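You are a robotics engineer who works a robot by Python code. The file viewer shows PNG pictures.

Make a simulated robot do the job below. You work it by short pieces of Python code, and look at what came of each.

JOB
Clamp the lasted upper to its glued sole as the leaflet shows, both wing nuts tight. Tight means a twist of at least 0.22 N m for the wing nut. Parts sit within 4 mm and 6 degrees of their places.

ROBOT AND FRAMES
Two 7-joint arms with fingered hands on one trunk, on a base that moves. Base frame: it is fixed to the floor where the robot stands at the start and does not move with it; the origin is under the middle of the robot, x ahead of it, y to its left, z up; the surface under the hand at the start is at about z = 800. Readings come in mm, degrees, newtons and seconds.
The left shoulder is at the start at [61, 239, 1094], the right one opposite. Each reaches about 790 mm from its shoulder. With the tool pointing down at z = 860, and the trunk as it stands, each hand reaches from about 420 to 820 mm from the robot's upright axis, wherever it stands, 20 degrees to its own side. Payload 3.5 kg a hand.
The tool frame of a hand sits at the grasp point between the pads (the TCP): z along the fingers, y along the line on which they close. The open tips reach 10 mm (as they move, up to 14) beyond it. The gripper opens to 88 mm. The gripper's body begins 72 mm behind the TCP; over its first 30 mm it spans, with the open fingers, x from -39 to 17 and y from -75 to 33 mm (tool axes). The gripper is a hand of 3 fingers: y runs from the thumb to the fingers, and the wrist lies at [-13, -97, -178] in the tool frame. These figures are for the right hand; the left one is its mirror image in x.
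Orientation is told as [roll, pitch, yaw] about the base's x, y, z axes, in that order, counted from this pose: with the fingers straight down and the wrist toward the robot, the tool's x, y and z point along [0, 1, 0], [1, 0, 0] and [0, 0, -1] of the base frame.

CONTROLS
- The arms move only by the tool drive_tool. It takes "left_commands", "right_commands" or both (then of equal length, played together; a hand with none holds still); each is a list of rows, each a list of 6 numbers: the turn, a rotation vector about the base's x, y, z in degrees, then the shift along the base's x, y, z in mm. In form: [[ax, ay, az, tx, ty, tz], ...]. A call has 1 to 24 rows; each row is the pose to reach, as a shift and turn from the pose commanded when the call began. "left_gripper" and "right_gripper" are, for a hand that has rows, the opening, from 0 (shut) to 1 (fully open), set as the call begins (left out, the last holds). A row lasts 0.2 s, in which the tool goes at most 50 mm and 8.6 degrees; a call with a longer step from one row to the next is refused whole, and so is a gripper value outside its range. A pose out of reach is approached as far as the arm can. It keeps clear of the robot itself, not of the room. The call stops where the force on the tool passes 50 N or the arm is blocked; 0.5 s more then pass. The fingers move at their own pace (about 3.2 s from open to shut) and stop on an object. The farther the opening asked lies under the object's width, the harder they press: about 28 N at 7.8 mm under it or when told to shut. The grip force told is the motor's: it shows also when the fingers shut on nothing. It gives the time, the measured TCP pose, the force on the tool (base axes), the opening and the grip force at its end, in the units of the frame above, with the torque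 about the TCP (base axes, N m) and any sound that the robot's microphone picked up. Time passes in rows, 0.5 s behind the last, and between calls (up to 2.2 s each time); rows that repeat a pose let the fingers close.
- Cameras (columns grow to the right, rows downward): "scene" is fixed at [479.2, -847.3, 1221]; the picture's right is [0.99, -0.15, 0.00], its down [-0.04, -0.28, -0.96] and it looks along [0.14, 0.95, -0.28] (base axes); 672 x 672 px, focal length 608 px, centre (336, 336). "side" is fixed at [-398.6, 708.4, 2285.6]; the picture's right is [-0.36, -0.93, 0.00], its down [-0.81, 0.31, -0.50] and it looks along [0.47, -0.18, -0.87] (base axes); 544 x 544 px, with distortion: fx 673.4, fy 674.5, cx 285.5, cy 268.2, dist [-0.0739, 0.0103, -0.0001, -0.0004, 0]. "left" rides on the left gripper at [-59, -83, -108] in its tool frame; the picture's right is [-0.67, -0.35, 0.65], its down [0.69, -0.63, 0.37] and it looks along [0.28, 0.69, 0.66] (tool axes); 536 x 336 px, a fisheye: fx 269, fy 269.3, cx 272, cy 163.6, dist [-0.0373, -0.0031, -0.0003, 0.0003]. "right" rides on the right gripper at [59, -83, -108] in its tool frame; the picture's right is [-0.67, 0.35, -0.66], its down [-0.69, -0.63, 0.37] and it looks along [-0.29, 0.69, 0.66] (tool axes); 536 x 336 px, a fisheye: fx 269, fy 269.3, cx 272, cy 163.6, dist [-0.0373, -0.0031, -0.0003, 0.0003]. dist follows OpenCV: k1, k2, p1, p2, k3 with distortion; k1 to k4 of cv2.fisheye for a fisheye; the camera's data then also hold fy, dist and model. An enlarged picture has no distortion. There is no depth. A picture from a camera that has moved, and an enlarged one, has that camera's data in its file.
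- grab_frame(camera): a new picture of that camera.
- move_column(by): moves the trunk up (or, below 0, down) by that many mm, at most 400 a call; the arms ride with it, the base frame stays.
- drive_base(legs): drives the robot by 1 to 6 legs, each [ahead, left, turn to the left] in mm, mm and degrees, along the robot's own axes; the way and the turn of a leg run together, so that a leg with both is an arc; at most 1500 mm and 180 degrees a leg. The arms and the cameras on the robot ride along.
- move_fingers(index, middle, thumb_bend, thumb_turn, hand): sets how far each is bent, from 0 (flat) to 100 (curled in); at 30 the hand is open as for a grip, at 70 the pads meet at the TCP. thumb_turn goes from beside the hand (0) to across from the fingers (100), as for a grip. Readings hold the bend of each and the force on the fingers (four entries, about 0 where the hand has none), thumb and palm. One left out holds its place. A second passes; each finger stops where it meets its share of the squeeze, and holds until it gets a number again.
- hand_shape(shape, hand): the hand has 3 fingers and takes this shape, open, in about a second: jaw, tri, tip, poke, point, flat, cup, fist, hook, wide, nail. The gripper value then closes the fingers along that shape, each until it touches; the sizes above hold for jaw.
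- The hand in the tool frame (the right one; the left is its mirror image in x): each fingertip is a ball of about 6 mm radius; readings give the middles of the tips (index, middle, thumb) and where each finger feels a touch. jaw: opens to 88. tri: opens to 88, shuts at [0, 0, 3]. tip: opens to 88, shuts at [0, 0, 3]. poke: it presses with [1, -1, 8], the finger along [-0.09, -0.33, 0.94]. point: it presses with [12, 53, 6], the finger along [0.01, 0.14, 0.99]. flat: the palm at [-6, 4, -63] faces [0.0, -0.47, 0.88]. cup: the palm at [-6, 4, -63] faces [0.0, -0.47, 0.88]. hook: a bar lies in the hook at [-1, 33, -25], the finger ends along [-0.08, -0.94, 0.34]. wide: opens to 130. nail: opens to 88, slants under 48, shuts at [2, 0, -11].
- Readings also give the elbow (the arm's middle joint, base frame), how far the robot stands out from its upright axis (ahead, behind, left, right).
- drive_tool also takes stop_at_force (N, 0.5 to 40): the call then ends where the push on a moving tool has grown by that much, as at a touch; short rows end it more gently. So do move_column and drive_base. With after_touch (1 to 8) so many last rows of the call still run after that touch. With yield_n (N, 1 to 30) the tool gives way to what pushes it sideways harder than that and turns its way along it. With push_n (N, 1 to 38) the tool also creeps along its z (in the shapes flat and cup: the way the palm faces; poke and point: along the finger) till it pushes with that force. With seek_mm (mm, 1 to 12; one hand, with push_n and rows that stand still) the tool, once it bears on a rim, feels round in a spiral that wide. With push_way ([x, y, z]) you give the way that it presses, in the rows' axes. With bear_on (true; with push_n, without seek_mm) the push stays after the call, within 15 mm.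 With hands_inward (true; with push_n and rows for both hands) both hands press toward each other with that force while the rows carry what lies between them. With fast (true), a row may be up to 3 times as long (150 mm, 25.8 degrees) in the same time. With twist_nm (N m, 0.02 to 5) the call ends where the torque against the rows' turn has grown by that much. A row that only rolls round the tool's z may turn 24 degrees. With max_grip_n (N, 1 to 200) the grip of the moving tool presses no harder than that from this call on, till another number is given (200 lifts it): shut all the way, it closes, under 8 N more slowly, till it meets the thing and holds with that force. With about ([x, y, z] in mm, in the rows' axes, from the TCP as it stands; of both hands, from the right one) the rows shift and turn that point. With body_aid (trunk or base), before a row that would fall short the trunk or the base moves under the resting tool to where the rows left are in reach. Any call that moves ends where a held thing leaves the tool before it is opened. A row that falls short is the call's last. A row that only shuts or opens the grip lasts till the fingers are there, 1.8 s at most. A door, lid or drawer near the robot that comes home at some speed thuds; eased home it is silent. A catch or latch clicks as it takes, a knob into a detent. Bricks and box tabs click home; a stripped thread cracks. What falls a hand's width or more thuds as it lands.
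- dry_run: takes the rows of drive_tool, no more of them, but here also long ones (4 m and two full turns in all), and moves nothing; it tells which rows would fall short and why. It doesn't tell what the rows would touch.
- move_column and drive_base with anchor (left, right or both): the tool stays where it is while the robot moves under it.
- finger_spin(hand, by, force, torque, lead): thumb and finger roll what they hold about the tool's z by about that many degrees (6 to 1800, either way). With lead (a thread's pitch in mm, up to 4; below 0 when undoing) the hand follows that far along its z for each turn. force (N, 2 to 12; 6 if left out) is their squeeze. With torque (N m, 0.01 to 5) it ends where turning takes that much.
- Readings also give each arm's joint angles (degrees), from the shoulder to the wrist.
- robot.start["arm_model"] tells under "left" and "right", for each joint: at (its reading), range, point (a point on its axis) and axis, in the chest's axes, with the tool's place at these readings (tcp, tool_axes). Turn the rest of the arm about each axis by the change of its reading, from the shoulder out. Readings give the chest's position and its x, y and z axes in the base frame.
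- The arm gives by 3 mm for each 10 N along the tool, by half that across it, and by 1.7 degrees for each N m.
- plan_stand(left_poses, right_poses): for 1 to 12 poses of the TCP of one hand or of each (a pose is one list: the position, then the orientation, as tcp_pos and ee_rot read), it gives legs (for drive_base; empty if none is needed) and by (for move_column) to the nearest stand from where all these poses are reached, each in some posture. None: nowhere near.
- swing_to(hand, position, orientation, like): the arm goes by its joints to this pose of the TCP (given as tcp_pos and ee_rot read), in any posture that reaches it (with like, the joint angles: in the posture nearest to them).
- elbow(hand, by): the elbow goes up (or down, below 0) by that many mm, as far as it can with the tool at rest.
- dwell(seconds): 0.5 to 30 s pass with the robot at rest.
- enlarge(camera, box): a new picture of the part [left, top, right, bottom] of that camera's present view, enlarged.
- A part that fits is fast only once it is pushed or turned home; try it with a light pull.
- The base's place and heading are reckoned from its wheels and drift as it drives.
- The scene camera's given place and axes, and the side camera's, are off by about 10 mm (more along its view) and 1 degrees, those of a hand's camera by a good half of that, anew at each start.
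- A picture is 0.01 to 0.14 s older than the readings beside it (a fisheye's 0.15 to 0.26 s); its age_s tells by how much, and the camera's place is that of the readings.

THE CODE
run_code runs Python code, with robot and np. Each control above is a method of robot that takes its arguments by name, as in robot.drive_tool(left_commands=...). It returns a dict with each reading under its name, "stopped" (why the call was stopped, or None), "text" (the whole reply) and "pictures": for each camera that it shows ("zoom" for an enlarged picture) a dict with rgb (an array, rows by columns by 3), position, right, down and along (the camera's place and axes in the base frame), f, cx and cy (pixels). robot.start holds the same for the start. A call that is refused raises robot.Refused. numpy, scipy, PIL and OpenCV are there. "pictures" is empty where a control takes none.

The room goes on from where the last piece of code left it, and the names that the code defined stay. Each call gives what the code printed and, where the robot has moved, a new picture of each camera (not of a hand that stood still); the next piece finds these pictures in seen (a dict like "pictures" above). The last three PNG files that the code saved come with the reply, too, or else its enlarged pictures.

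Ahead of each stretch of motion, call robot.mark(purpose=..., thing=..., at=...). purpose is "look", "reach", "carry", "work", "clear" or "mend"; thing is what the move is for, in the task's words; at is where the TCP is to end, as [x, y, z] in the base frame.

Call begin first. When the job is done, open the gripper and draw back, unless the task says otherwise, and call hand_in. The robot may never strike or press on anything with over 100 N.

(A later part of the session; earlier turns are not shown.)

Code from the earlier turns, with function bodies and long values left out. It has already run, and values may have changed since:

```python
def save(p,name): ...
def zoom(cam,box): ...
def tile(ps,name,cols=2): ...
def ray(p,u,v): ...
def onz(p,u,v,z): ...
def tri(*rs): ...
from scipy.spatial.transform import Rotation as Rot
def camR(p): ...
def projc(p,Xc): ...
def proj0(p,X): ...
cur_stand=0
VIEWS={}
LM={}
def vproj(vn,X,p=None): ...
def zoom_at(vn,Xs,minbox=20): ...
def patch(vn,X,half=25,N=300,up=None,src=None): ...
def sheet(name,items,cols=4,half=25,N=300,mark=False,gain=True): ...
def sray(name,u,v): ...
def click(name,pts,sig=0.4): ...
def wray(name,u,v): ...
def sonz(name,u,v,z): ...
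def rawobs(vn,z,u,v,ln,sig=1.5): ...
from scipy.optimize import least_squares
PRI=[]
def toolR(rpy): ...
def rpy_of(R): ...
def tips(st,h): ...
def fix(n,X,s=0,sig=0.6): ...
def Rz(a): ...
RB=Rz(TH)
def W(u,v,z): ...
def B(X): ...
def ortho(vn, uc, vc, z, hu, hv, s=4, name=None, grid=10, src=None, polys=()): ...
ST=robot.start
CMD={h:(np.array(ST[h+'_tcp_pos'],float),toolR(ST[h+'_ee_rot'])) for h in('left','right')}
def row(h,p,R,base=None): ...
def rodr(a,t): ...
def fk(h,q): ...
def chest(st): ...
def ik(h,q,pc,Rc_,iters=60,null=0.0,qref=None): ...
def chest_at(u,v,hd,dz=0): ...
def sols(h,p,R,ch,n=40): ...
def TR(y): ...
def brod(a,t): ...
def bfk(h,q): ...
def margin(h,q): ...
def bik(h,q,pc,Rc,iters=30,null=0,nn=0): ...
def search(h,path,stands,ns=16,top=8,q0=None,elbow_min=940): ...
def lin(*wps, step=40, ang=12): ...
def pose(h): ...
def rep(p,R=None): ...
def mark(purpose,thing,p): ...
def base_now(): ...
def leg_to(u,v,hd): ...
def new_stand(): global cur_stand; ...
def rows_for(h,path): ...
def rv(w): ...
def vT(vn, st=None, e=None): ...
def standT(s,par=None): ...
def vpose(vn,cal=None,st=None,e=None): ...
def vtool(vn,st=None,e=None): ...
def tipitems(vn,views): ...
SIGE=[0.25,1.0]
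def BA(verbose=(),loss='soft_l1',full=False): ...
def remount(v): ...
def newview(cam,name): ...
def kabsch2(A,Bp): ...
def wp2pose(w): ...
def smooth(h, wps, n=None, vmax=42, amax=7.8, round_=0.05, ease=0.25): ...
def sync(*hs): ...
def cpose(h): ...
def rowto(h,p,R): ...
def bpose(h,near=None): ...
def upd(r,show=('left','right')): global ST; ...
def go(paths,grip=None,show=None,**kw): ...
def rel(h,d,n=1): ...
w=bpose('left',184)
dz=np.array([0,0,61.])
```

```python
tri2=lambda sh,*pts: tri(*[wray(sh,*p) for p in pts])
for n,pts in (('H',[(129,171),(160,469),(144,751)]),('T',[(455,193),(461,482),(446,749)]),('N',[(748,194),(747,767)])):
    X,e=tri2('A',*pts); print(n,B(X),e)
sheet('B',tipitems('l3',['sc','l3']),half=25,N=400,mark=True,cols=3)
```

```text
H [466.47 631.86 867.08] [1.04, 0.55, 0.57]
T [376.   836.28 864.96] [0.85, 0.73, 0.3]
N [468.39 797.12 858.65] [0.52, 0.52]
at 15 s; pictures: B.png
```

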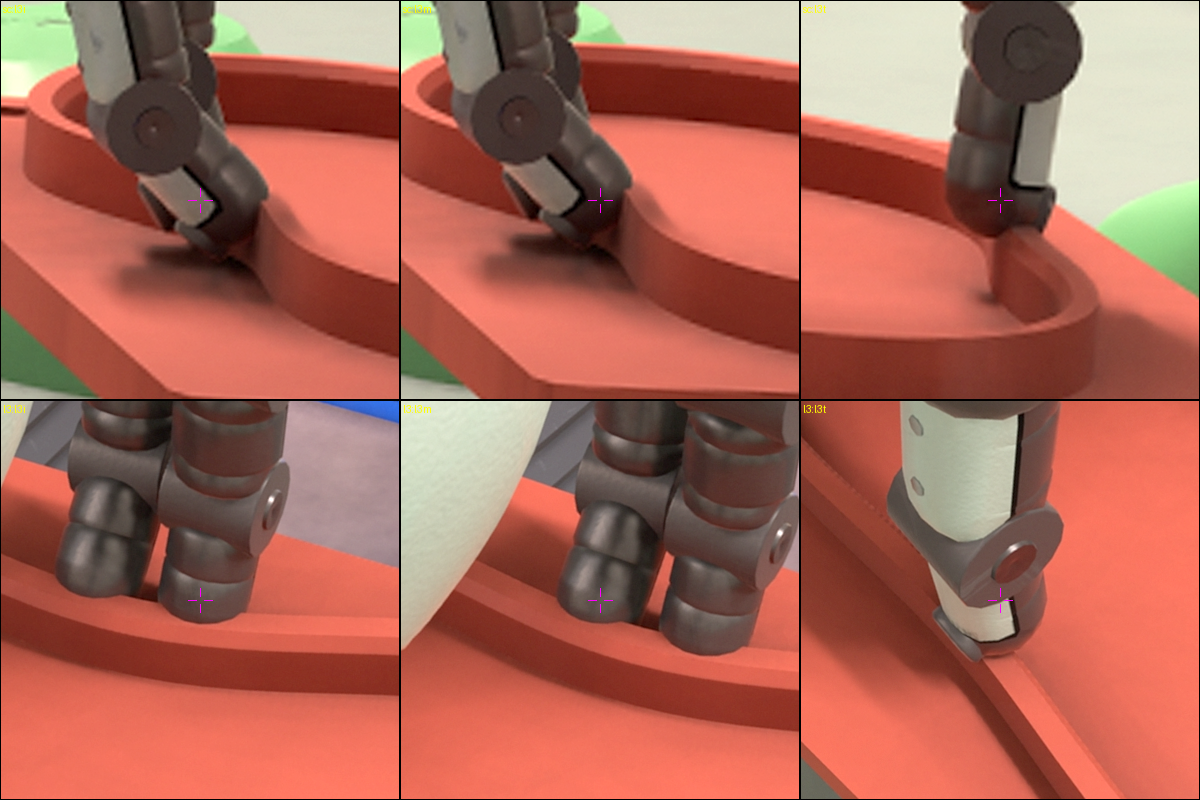

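```python
mark('mend','red sole pad',W(424,723,817))
w=bpose('left',184)
r=go({'left':[wp2pose([w[0],w[1],z,w[3]]) for z in (872,858,844,835,830,827,825)]})
r=go({'left':[wp2pose([w[0]+1,w[1],z,w[3]]) for z in (825,824.8,824.5,824,823,822,821)]},grip={'left':76/88})
newview('left','l4')
sheet('A',[(v,n) for v in('l4','sc','sd') for n in('phH','phT','phN')]+tipitems('l4',['sc']),half=20,mark=True,cols=3)
```

```text
t 16.5 stopped None {'left_touch': [[-5.1, 31.6, 4.3], [9.4, 29.8, 2.6], [3.2, -37.2, 8.8]]}
left B [421.72 721.77 827.2 ] rpy [  -0.2    0.  -176.3] cmd [ 423.18  723.1   825.   -176.3     0.      0.  ] F [ 0.39  0.5  -2.7 ] M [ 0.03 -0.05  0.  ] open 54.1 grip 21.9 
   q [  92.   71. -110.   59. -103.  124.  -42.] el [ 254.  678. 1124.] tips [[-5.1, 35.2, 4.2], [9.5, 33.3, 3.1], [1.3, -33.6, 2.4]] ff [12.7, 6.3, 0.0, 0.0, 36.2, 0.1]
t 18.8 stopped None {}
left B [423.46 721.89 819.7 ] rpy [  -0.2    0.  -176.3] cmd [ 424.18  723.1   821.   -176.3     0.      0.  ] F [ 0.09 -0.03 -0.6 ] M [0.02 0.03 0.  ] open 76.1 grip 0.1 
   q [  91.   70. -110.   58. -103.  123.  -42.] el [ 254.  675. 1120.] tips [[-5.1, 43.8, 2.6], [9.5, 43.9, 3.2], [0.2, -45.4, 2.4]] ff [0.0, 0.1, 0.1, 0.1, 0.0, 0.0]
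at 19 s; pictures: scene, left, side, A.png
```

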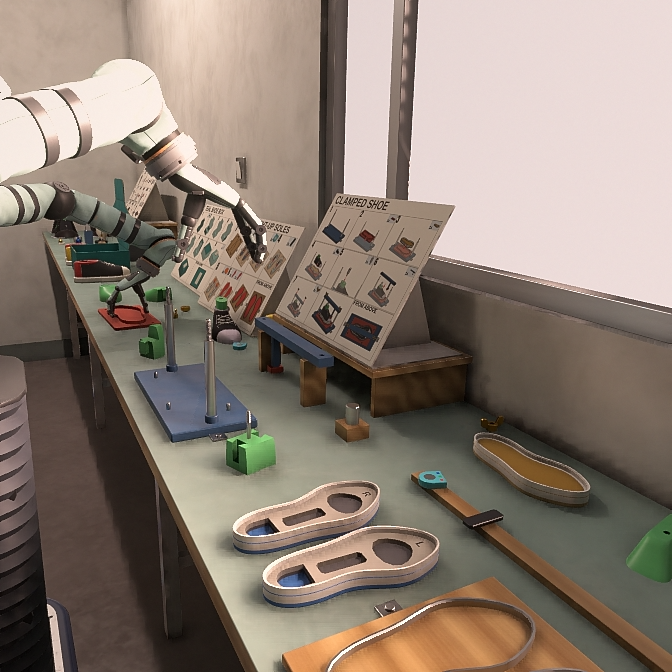

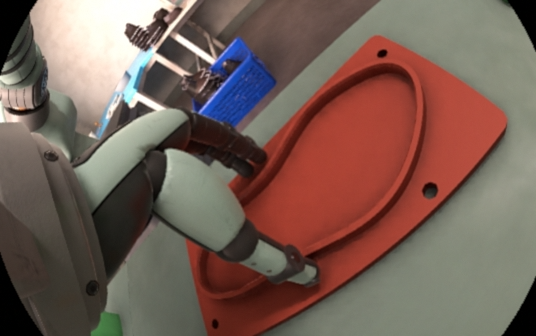

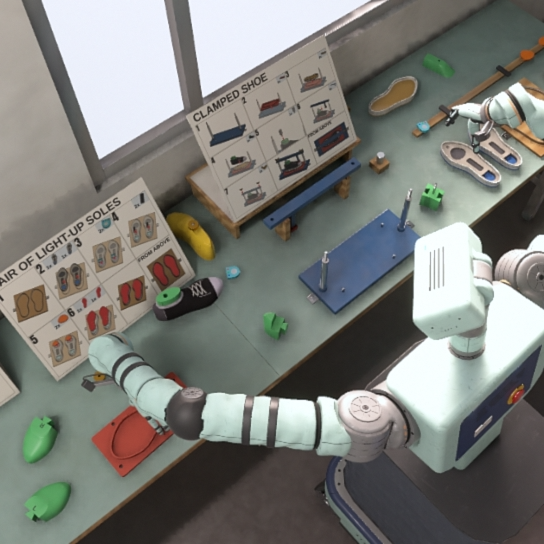

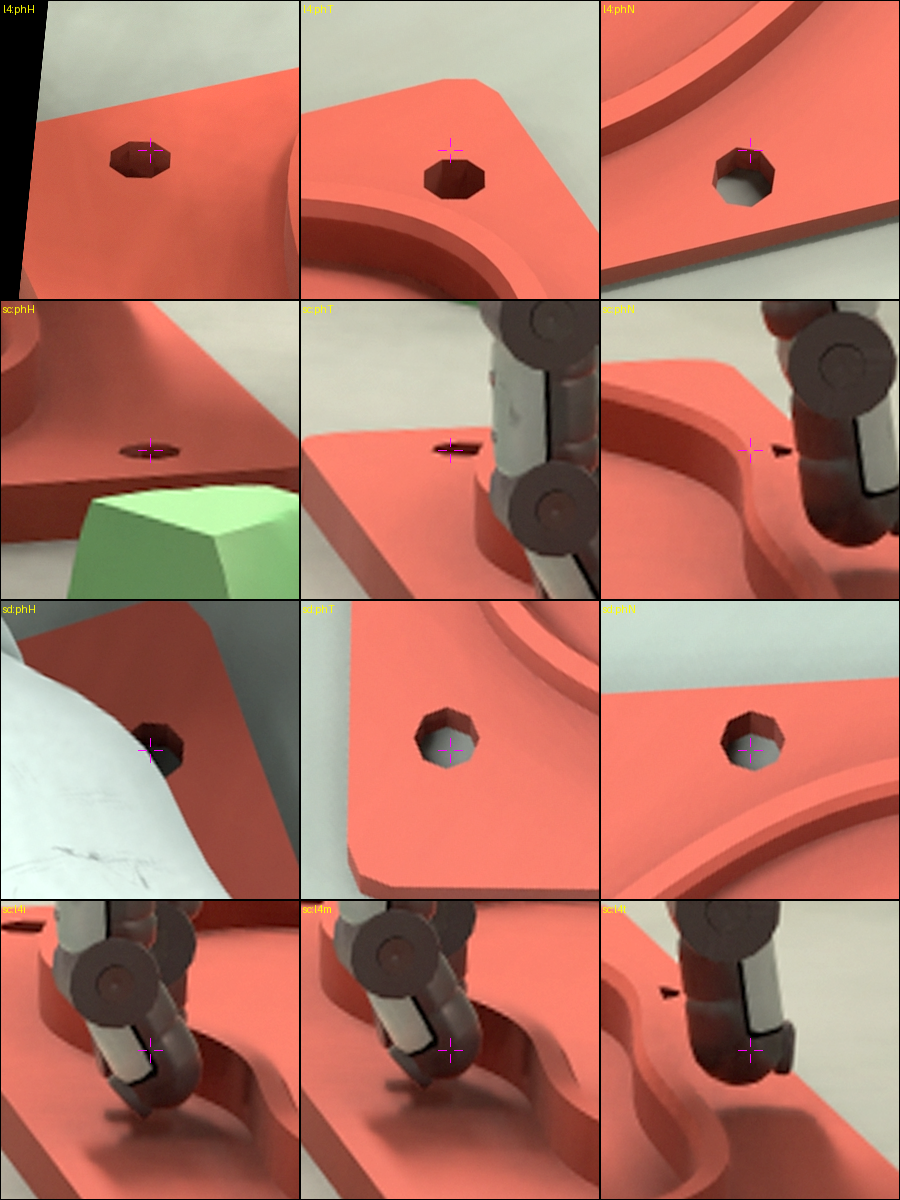

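```python
click('A',[(140,160,'pH2'),(454,179,'pT2'),(744,177,'pN2'),(150,451,'pH2'),(447,738,'pT2'),(753,741,'pN2')],0.2)
PRI.append(lambda L,st:np.array([L[n][2]-L['phH'][2] for n in('pH2','pT2','pN2')])/0.1)
SIGE[:]=[0.1,1.2]
BA(['pH2','pT2','pN2'])
def adopt(vn):
    h=VIEWS[vn]['cam']; p,R=vtool(vn); print(h,'true',B(p),rpy_of(RB.T@R),'minus cmd',B(p-cpose(h)[0])); CMD[h]=rep(p,R)
adopt('l4')
mark('mend','red sole pad',W(424.6,723.5,817))
r=go({'left':[wp2pose([424.6,723.5,z,183.6,0,-1.2]) for z in (820,818.3,817.3)]})
```

```text
cost 38.9 obs 99 bad [('sc', 'L1m', 1.4), ('sd', 'L1i', 1.4), ('sc', 'l2t', 1.9)]
stand 1 [-0.52  3.39] -0.37
r2 err [ 0.03 -0.03 -0.01] [-0.04  0.29  0.58]
l4 err [0.02 0.   0.02] [-0.87  0.72  1.96]
pH2 [464.62 631.29 808.6 ] l4:0.0 sc:0.0
pT2 [375.98 836.44 808.6 ] l4:0.1 sd:0.0
pN2 [467.64 796.89 808.6 ] l4:0.1 sd:0.1
left true [422.43 722.84 821.66] [  -0.22   -0.   -176.28] minus cmd [-1.58 -0.48  0.66]
t 19.9 stopped None {'left_touch': [None, [6.2, 46.4, 10.0], [-0.9, -46.8, 8.1]]}
left B [425.35 723.72 817.4 ] rpy [   0.1   -1.4 -176.5] cmd [ 424.6  723.5  817.3 -176.4    0.    -1.2] F [-0.16 -0.47  2.5 ] M [-0.01 -0.06 -0.02] open 75.8 grip 0.0 
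   q [  90.   68. -111.   54. -103.  125.  -45.] el [ 265.  670. 1115.] tips [[-5.1, 43.8, 2.6], [9.5, 43.9, 3.2], [0.2, -45.4, 2.4]] ff [0.0, 0.6, 0.1, 0.1, 1.6, 0.1]
at 20 s; pictures: scene, left, side
```

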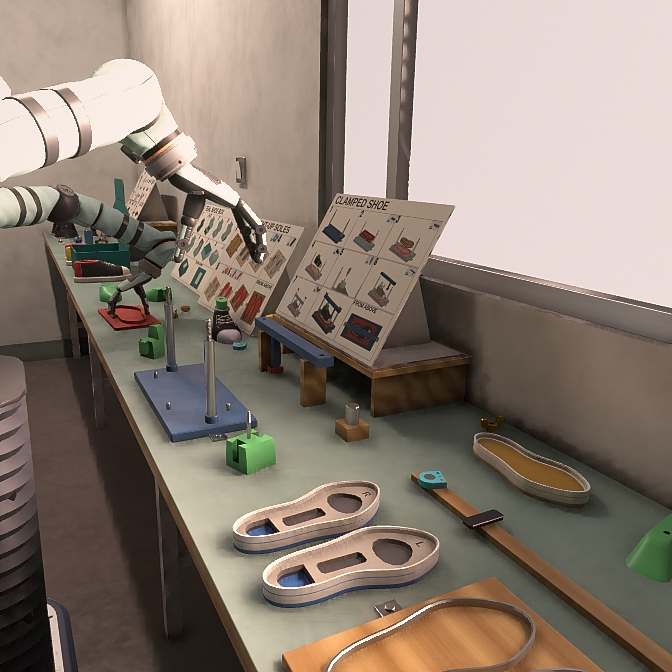

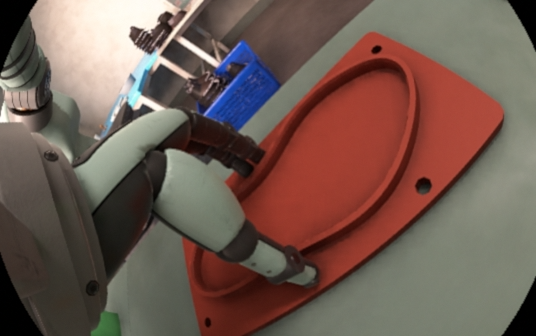

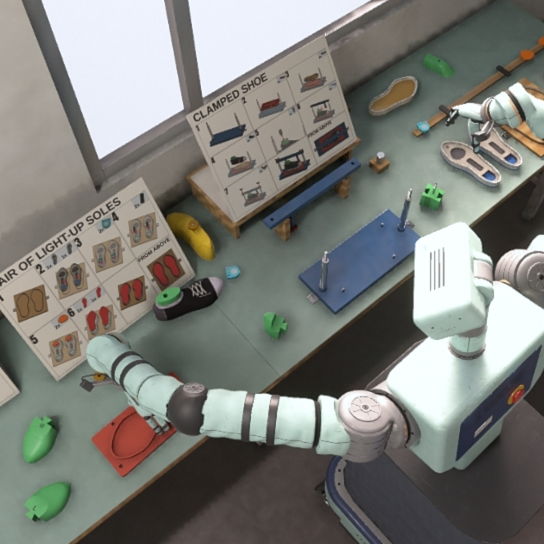

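```python
r=go({'left':rel('left',(0,0,0),2)},grip={'left':0},max_grip_n=17)
mark('carry','red sole pad',W(416,78,836))
r=go({'left':[wp2pose([424.6,723.5,z,183.6,0,-1.2]) for z in (820,825,832,840,846)]})
newview('left','l5')
dz=np.array([0,0,27.])
sheet('A',[(v,n,LM[n]+dz) for v in('l5','sc','sd') for n in('pH2','pT2','pN2')]+tipitems('l5',['sc']),half=20,mark=True,cols=3)
```

```text
t 21.4 stopped None {'left_mean force': [0.14, -0.1, 3.17], 'left_touch': [[-5.1, 35.4, 2.4], [8.6, 35.5, 3.0], [-1.5, -36.3, 4.2]], 'right_mean force': [-0.2, 0.11, 0.07]}
left B [425.84 724.5  818.5 ] rpy [   0.    -1.1 -176.2] cmd [ 424.6  723.5  817.3 -176.4    0.    -1.2] F [-0.61 -0.85  3.6 ] M [ 0.04 -0.23  0.03] open 62.7 grip 17.3 
   q [  90.   68. -111.   54. -103.  125.  -45.] el [ 262.  672. 1117.] tips [[-5.5, 38.8, 4.8], [8.6, 37.9, 2.3], [0.1, -36.9, 2.6]] ff [10.5, 6.0, 0.1, 0.0, 17.6, 0.0]
t 22.8 stopped None {'left_touch': [[-5.2, 36.7, 2.6], [9.4, 34.8, 3.4], [0.6, -33.9, 3.0]]}
left B [426.39 723.67 843.5 ] rpy [   0.2   -1.4 -176.3] cmd [ 424.6  723.5  846.  -176.4    0.    -1.2] F [-0.21  1.24 -2.5 ] M [-0.04 -0.01 -0.02] open 62.0 grip 17.0 
   q [  95.   70. -113.   56. -104.  129.  -46.] el [ 260.  671. 1133.] tips [[-4.9, 39.1, 3.1], [8.6, 37.9, 2.3], [0.1, -36.7, 2.0]] ff [10.5, 6.7, 0.0, 0.1, 16.3, 0.0]
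at 23 s; pictures: scene, left, side, A.png
```

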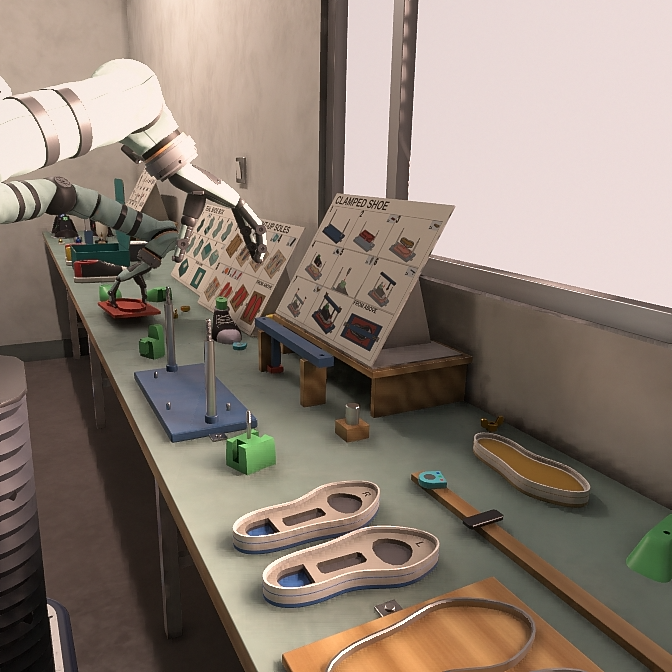

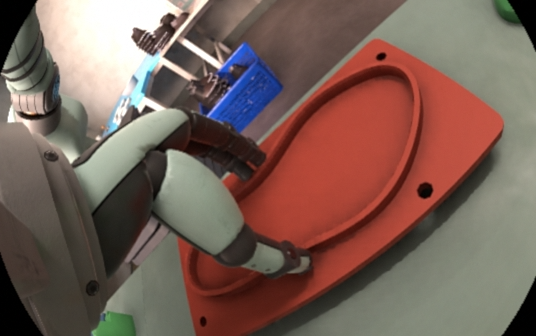

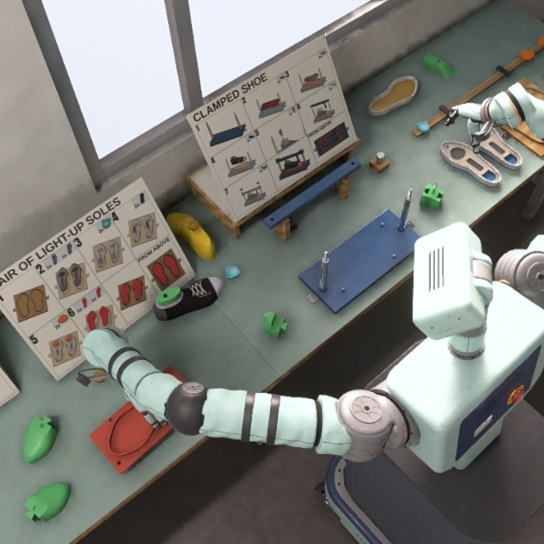

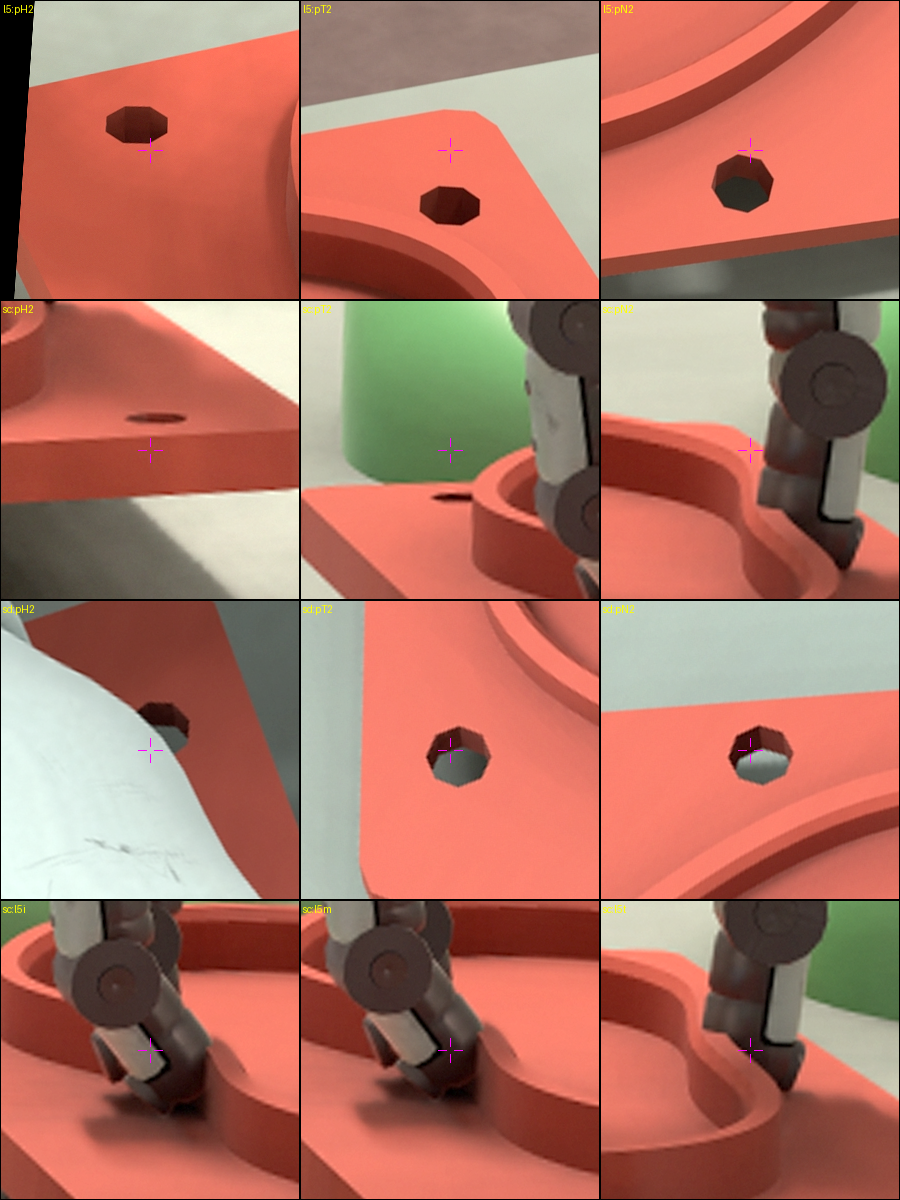

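```python
def fitbody(obs,hv=None,tilt_sig=None,extra=None):
    # obs: (sheet,u,v,modelpoint[,static]) ; the model is the part at its goal; hv: hand view whose position is refined too
    rs=[(wray(*o[:3]),sray(*o[:3])[0]['view'],np.array(o[3],float),len(o)>4) for o in obs]
    c=np.mean([r[2] for r in rs if not r[3]],0); hvs=[hv] if isinstance(hv,str) else list(hv or [])
    def f(x,split=False):
        R=rv(x[:3]); out=[]
        for (o,d),v,m,stat in rs:
            X=m if stat else R@(m-c)+c+x[3:6]
            if v in hvs: i=6+3*hvs.index(v); o=o+x[i:i+3]
            q=X-o; out.append(q-d*(q@d))
        if split: return [round(float(np.linalg.norm(q)),1) for q in out]
        return np.r_[np.concatenate(out)/0.25,x[6:]/1.3,(R[:2,2]/np.radians(tilt_sig) if tilt_sig else [])]
    best=min((least_squares(f,np.r_[0,0,a,np.zeros(3+3*len(hvs))]) for a in(0.01,3.1)),key=lambda s:s.cost+(1000 if rv(s.x[:3])[2,2]<0.8 else 0))
    x=best.x; R=rv(x[:3]); t=c+x[3:6]-R@c
    print('res',f(x,True),'view shift',B(x[6:].reshape(-1,3)),'\n body off goal: shift',B(x[3:6]),'rpy',Rot.from_matrix(RB.T@R@RB).as_euler('xyz',degrees=True))
    for i,v in enumerate(hvs): VIEWS[v]['e'][3:]+=x[6+3*i:9+3*i]
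    return R,t
def goal_of(h,R,t,near=0):
    p,Rt=cpose(h); pg=R.T@(p-t); e=rpy_of(RB.T@R.T@Rt); e[2]+=360*round((near-e[2])/360); return np.r_[B(pg),e[2],e[0],e[1]]
ZB=LM['pinL'][2]-12
MH,MT,MN=[np.r_[LM[n][:2],ZB+8] for n in('pinL','pinF','pinN')]
R,t=fitbody([('A',137,125,MH),('A',450,206,MT),('A',743,183,MN),('A',156,418,MH),('A',461,497,MT),('A',458,756,MT),('A',761,755,MN)],'l5')
adopt('l5'); G=goal_of('left',R,t); print(ZB,G)
sheet('B',[('sc',n,LM[n]+dz) for n in('pH2','pT2')],half=20,mark=True,cols=3)
```

```text
res [228.0, 443.6, 471.8, 172.5, 103.5, 553.3, 558.4] view shift [[ -5.13 -86.45   9.53]] 
 body off goal: shift [ -3.28 175.58   9.63] rpy [ -12.87  -64.71 -178.15]
left true [420.71 637.24 853.03] [   0.2   -1.4 -176.3] minus cmd [ -3.89 -86.26   7.03]
816.7076114731958 [ 413.24 -386.42  763.35   27.17   30.05   59.69]
at 23 s; pictures: B.png
```

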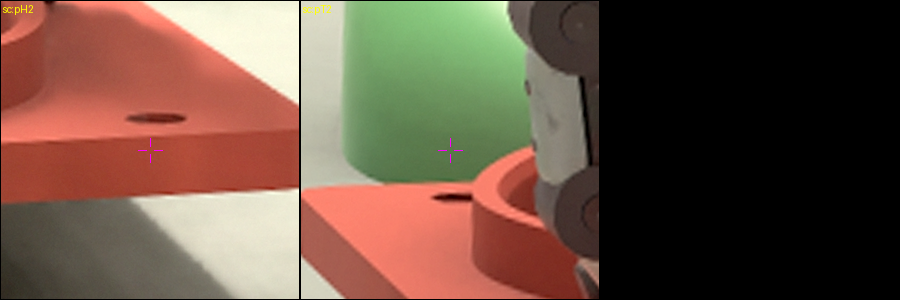

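```python
VIEWS['l5']['e']=np.zeros(6); CMD['left']=rep(*wp2pose([424.6,723.5,846,183.6,0,-1.2]))
def fitbody(obs,hv=None,tilt_sig=None,apply=True):
    rs=[(wray(*o[:3]),sray(*o[:3])[0]['view'],np.array(o[3],float),len(o)>4) for o in obs]
    c=np.mean([r[2] for r in rs if not r[3]],0); hvs=[hv] if isinstance(hv,str) else list(hv or [])
    pc=[]
    for o in obs:
        if len(o)==4:
            p=sray(*o[:3])[0]; Rv,tv=vpose(p['view']); pc.append(tv+Rv@p['c'])
    def f(x,split=False):
        R=rv(x[:3]); out=[]
        for (o,d),v,m,stat in rs:
            X=m if stat else R@(m-c)+c+x[3:6]
            if v in hvs: i=6+3*hvs.index(v); o=o+x[i:i+3]
            q=X-o; out.append(q-d*(q@d))
        if split: return [round(float(np.linalg.norm(q)),1) for q in out]
        return np.r_[np.concatenate(out)/0.25,x[6:]/1.3,(R[:2,2]/np.radians(tilt_sig) if tilt_sig else [])]
    best=min((least_squares(f,np.r_[0,0,a,np.mean(pc,0)-c,np.zeros(3*len(hvs))],method='lm') for a in(0.01,3.1)),key=lambda s:s.cost+(1e6 if rv(s.x[:3])[2,2]<0.8 else 0))
    x=best.x; R=rv(x[:3]); t=c+x[3:6]-R@c
    print('res',f(x,True),'view shift',B(x[6:].reshape(-1,3)),'\n body off goal: shift',B(x[3:6]),'rpy',Rot.from_matrix(RB.T@R@RB).as_euler('xyz',degrees=True))
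    assert max(f(x,True))<5
    if apply:
        for i,v in enumerate(hvs): VIEWS[v]['e'][3:]+=x[6+3*i:9+3*i]
    return R,t
R,t=fitbody([('A',137,125,MH),('A',450,206,MT),('A',743,183,MN),('A',156,418,MH),('A',461,497,MT),('A',458,756,MT),('A',761,755,MN)],'l5')
adopt('l5'); G=goal_of('left',R,t); print(ZB,G)
up=lambda w,dz: np.array(w)+np.r_[0,0,dz,0,0,0][:len(w)]
path=smooth('left',[(424,715,930,180,0,-1.2),(440,430,1030,100,G[4]/2,-1.2),(G[0],G[1]+10,1035,G[3]+3,G[4],G[5]),up(G,170),up(G,22)],round_=0.03)
print(len(path)); print(robot.dry_run(left_commands=rows_for('left',path[1::2]))['text'])
print(np.array([np.r_[B(p),rpy_of(RB.T@R_)] for p,R_ in path[::2]]).round(0))
```

```text
res [0.1, 0.1, 0.0, 0.1, 0.2, 0.1, 0.1] view shift [[-1.05 -0.18  1.06]] 
 body off goal: shift [ 19.92 729.62   8.17] rpy [   3.23   -0.64 -176.8 ]
left true [425.34 723.5  844.56] [   0.2   -1.4 -176.3] minus cmd [ 0.74 -0.   -1.44]
816.7076114731958 [414.47  77.93 833.97   0.54  -3.02  -0.73]
31
every row is in reach
left fingertips at the last pose, as now bent (base frame): [[405.0, 218.0, 868.0], [400.0, 231.0, 867.0], [332.0, 198.0, 867.0]]
[[ 425.  722.  859.    0.   -1. -177.]
 [ 425.  707.  919.   -0.   -1.  178.]
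 [ 427.  659.  949.   -0.   -1.  164.]
 [ 430.  604.  969.   -1.   -1.  149.]
 [ 433.  548.  988.   -1.   -1.  133.]
 [ 436.  493. 1008.   -1.   -1.  118.]
 [ 439.  437. 1025.   -1.   -1.  102.]
 [ 436.  382. 1031.   -2.   -1.   86.]
 [ 432.  327. 1032.   -2.   -1.   71.]
 [ 428.  271. 1032.   -2.   -1.   55.]
 [ 424.  216. 1033.   -2.   -1.   40.]
 [ 420.  161. 1034.   -3.   -1.   24.]
 [ 416.  108. 1030.   -3.   -1.    9.]
 [ 415.   80.  978.   -3.   -1.    1.]
 [ 414.   78.  896.   -3.   -1.    1.]
 [ 414.   78.  856.   -3.   -1.    1.]]
at 23 s; pictures: scene, side
```

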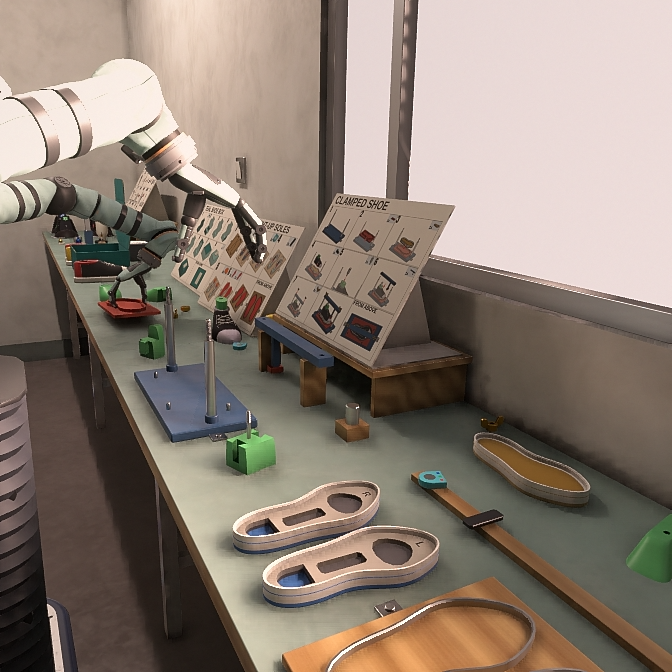

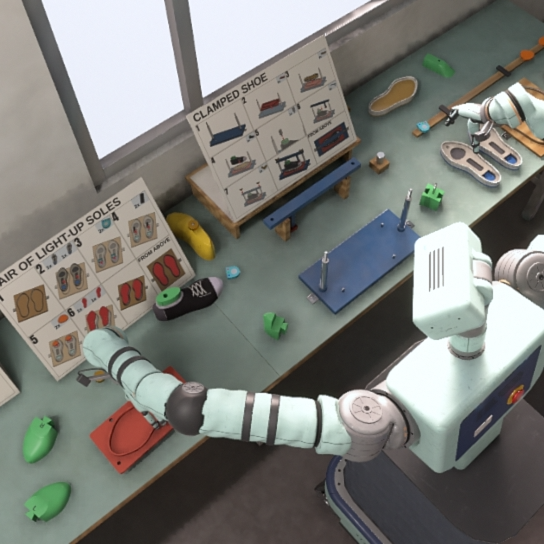

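```python
path=smooth('left',[(424,712,925,176,0,-1.2),(440,430,1030,98,G[4]/2,-1.2),(G[0],G[1]+18,1033,G[3]+5,G[4],G[5]),up(G,184)],round_=0.03,n=24)
r=go({'left':path},fast=True)
newview('left','l6'); newview('right','r6')
dz=np.array([0,0,184.])
sheet('A',[(v,n,m+dz) for v in('l6','sc','r6') for n,m in(('H',MH),('T',MT),('N',MN))]+[('l6','postL'),('l6','beamL'),('r6','postR')],half=20,mark=True,cols=4)
```

```text
t 28.5 stopped None {'left_touch': [[-5.1, 36.8, 3.3], [10.1, 34.7, 3.6], [-0.2, -32.9, 1.8]]}
left B [ 416.56   78.13 1021.  ] rpy [-3.1 -0.6  0.8] cmd [ 414.47   77.93 1017.97    0.54   -3.02   -0.73] F [-0.64 -0.31 -2.9 ] M [ 0.03 -0.01  0.  ] open 59.4 grip 16.8 
   q [ 132.   20.  -88.   92. -127.   94. -104.] el [ 306.  386. 1254.] tips [[-4.5, 39.5, 2.9], [10.3, 38.3, 2.5], [-0.5, -36.3, 2.1]] ff [11.8, 7.1, 0.1, 0.0, 17.2, 0.0]
at 29 s; pictures: scene, left, side, A.png
```

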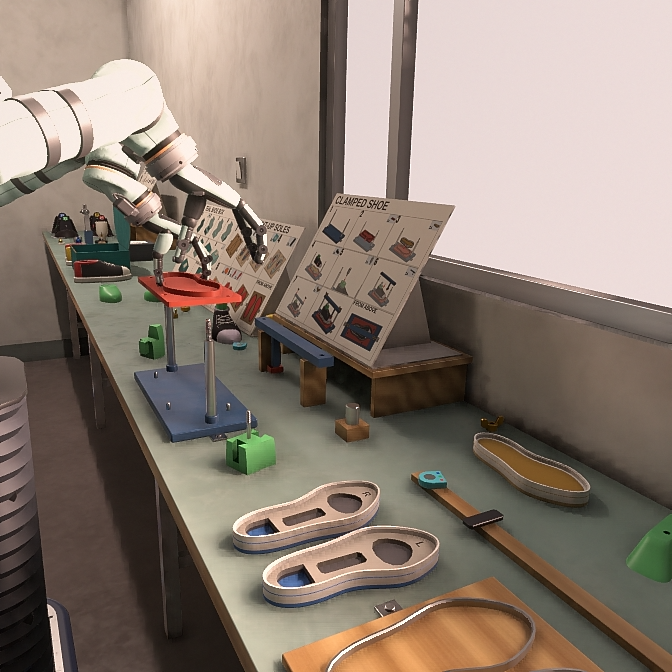

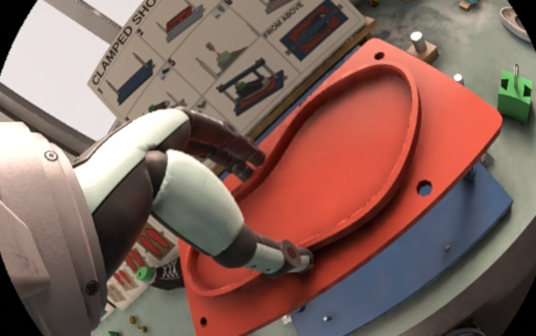

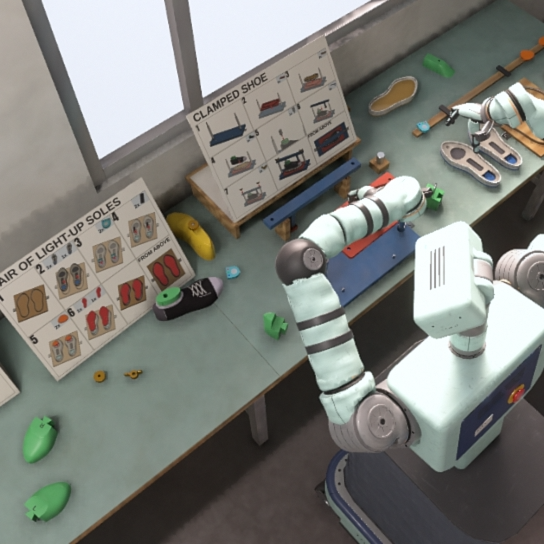

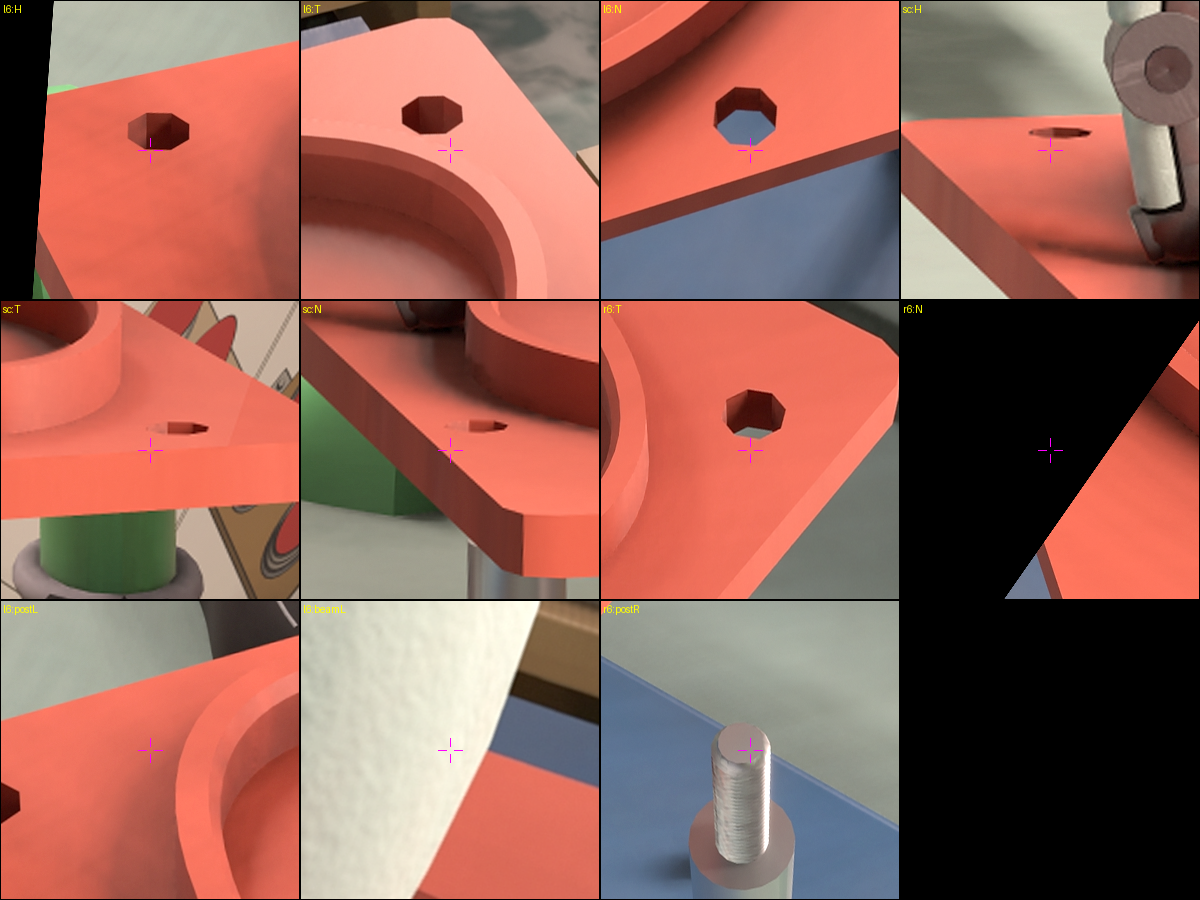

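```python
R,t=fitbody([('A',159,131,MH),('A',432,115,MT),('A',745,116,MN),('A',1060,132,MH),('A',177,428,MT),('A',477,426,MN),('A',754,414,MT),('A',742,744,LM['postR'],1)],['l6','r6'])
adopt('l6'); G=goal_of('left',R,t); print(G)
r=go({'left':smooth('left',[up(G,17)],n=8)})
newview('left','l7'); newview('right','r7')
dz=np.array([0,0,17.])
sheet('A',[(v,n,m+dz) for v in('l7','sc','r7') for n,m in(('H',MH),('T',MT),('N',MN))]+[('l7','beamR'),('l7','lfBR'),('r7','postR')],half=15,mark=True,cols=4)
```

```text
res [0.1, 0.1, 0.0, 0.0, 0.0, 0.1, 0.2, 0.2] view shift [[ 0.04 -0.05 -0.64]
 [-0.21 -1.46  0.56]] 
 body off goal: shift [  3.08   0.14 186.7 ] rpy [-0.23  0.53  0.75]
left true [ 416.6    78.08 1020.36] [-3.1 -0.6  0.8] minus cmd [2.13 0.15 2.39]
[414.    77.84 833.88   0.04  -2.87  -1.13]
t 30.5 stopped None {'left_touch': [[-4.8, 37.0, 2.7], [10.4, 35.6, 4.7], [0.0, -32.9, 1.8]]}
left B [414.86  78.09 848.  ] rpy [-2.9 -1.1  0. ] cmd [414.    77.84 850.88   0.04  -2.87  -1.13] F [-0.22  0.29 -2.3 ] M [0.01 0.03 0.02] open 59.1 grip 17.0 
   q [ 117.   10. -100.   93. -144.   86.  -86.] el [ 333.  357. 1157.] tips [[-4.5, 39.5, 2.9], [10.3, 38.3, 2.5], [-0.5, -36.3, 2.1]] ff [11.7, 6.8, 0.0, 0.1, 17.2, 0.0]
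at 31 s; pictures: scene, left, side, A.png
```

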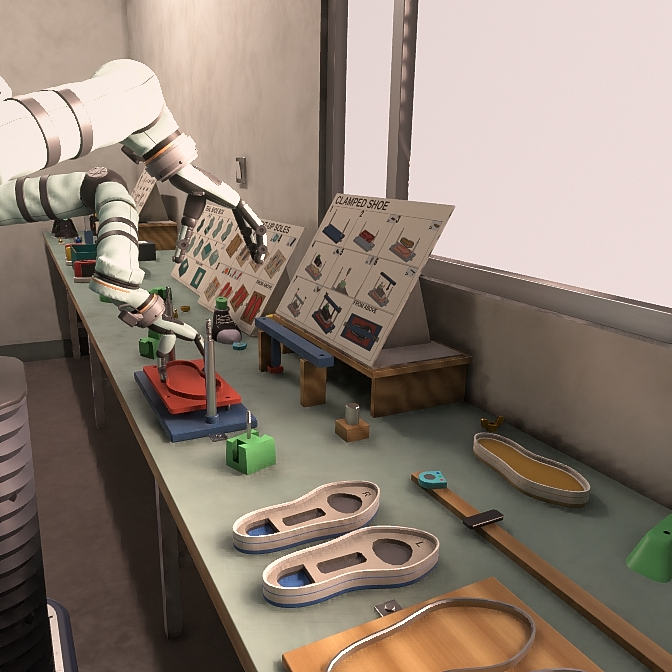

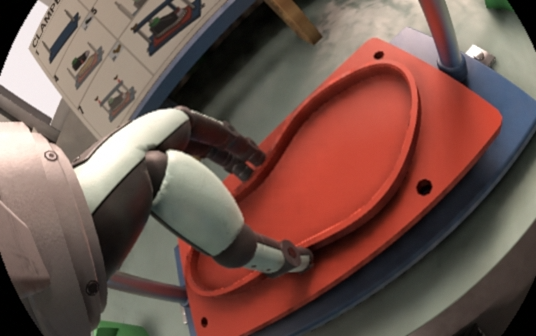

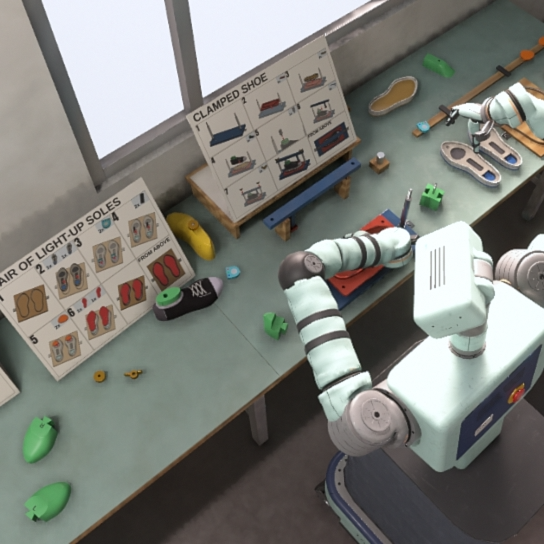

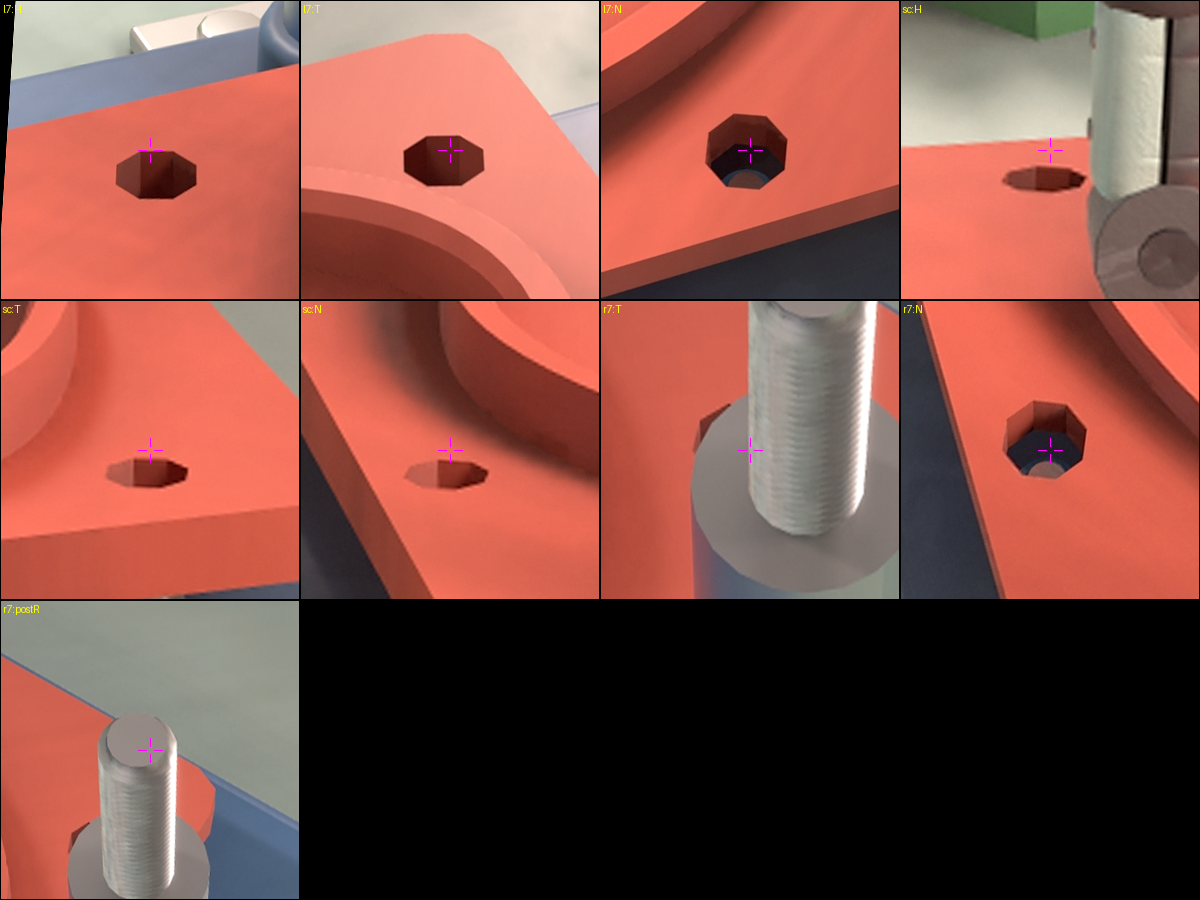

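```python
R,t=fitbody([('A',156,175,MH),('A',444,161,MT),('A',746,151,MN),('A',1044,179,MH),('A',147,473,MT),('A',446,475,MN),('A',1044,440,MN),('A',138,740,LM['postR'],1),('A',746,189,LM['pinN'],1),('A',1046,481,LM['pinN'],1)],['l7','r7'])
adopt('l7'); G=goal_of('left',R,t); print(G)
if np.linalg.norm((G-bpose('left'))[:2])<2.5:
    r=go({'left':[wp2pose(up(G,z)) for z in(13.5,11,8,5,2.5,0.5,-1)]},stop_at_force=7)
    tile([zoom('scene',[125,335,265,445])],'A.png',1)
```

```text
res [0.2, 0.2, 0.1, 0.2, 0.2, 0.2, 0.3, 0.0, 0.3, 0.2] view shift [[-1.12  0.03 -0.  ]
 [-0.01 -1.46 -0.72]] 
 body off goal: shift [-0.27  0.2  14.31] rpy [-0.23 -0.02  0.09]
left true [413.74  78.13 848.  ] [-2.9 -1.1  0. ] minus cmd [-0.26  0.29 -2.88]
[414.07  77.86 833.82  -0.09  -2.67  -1.08]
t 32.2 stopped None {'left_touch': [[-5.0, 37.0, 3.2], [11.4, 36.6, 5.9], [0.4, -33.2, 2.7]]}
left B [413.98  78.62 834.8 ] rpy [-2.8 -1.1 -0.1] cmd [414.07  77.86 832.82  -0.09  -2.67  -1.08] F [2.12 0.32 0.2 ] M [ 0.08 -0.06  0.13] open 60.6 grip 16.5 
   q [ 116.    8. -101.   92. -145.   85.  -85.] el [ 334.  353. 1147.] tips [[-4.5, 39.5, 2.9], [8.3, 37.0, 4.6], [-0.5, -36.3, 2.1]] ff [11.7, 10.3, 0.1, 0.0, 15.6, 0.0]
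at 32 s; pictures: scene, left, side, A.png
```

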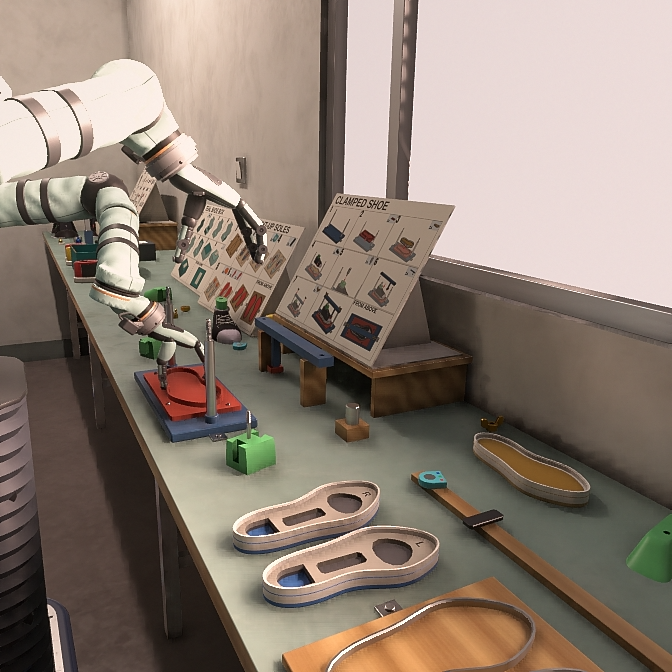

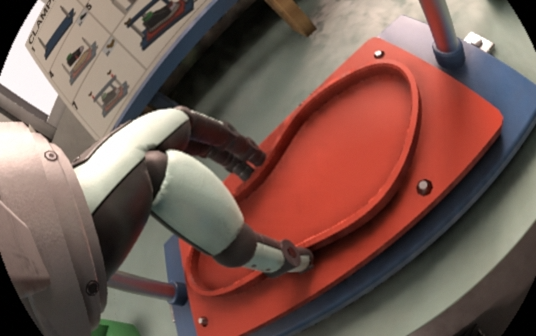

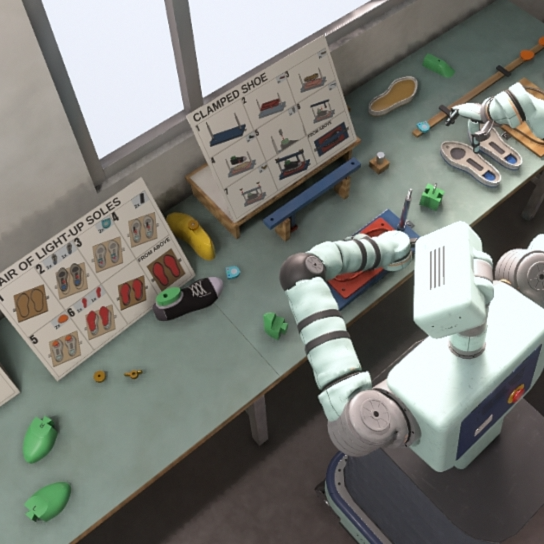

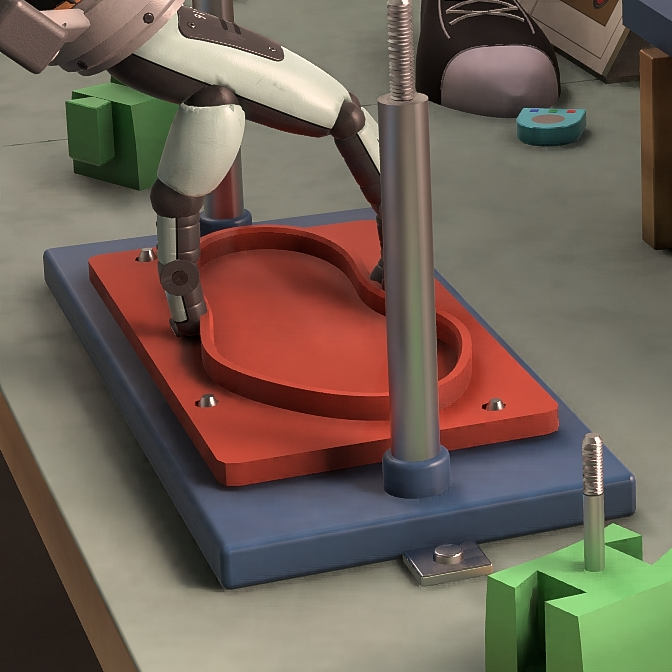

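```python
a=ortho('sd',610,485,801,70,120,s=5); b=ortho('sd',610,485,881,70,120,s=5); tile([a,b],'C.png',1)
sheet('A',[('sc','up',W(607,500,845))],half=60,N=720,cols=1)
```

```text
at 32 s; pictures: C.png, A.png
```

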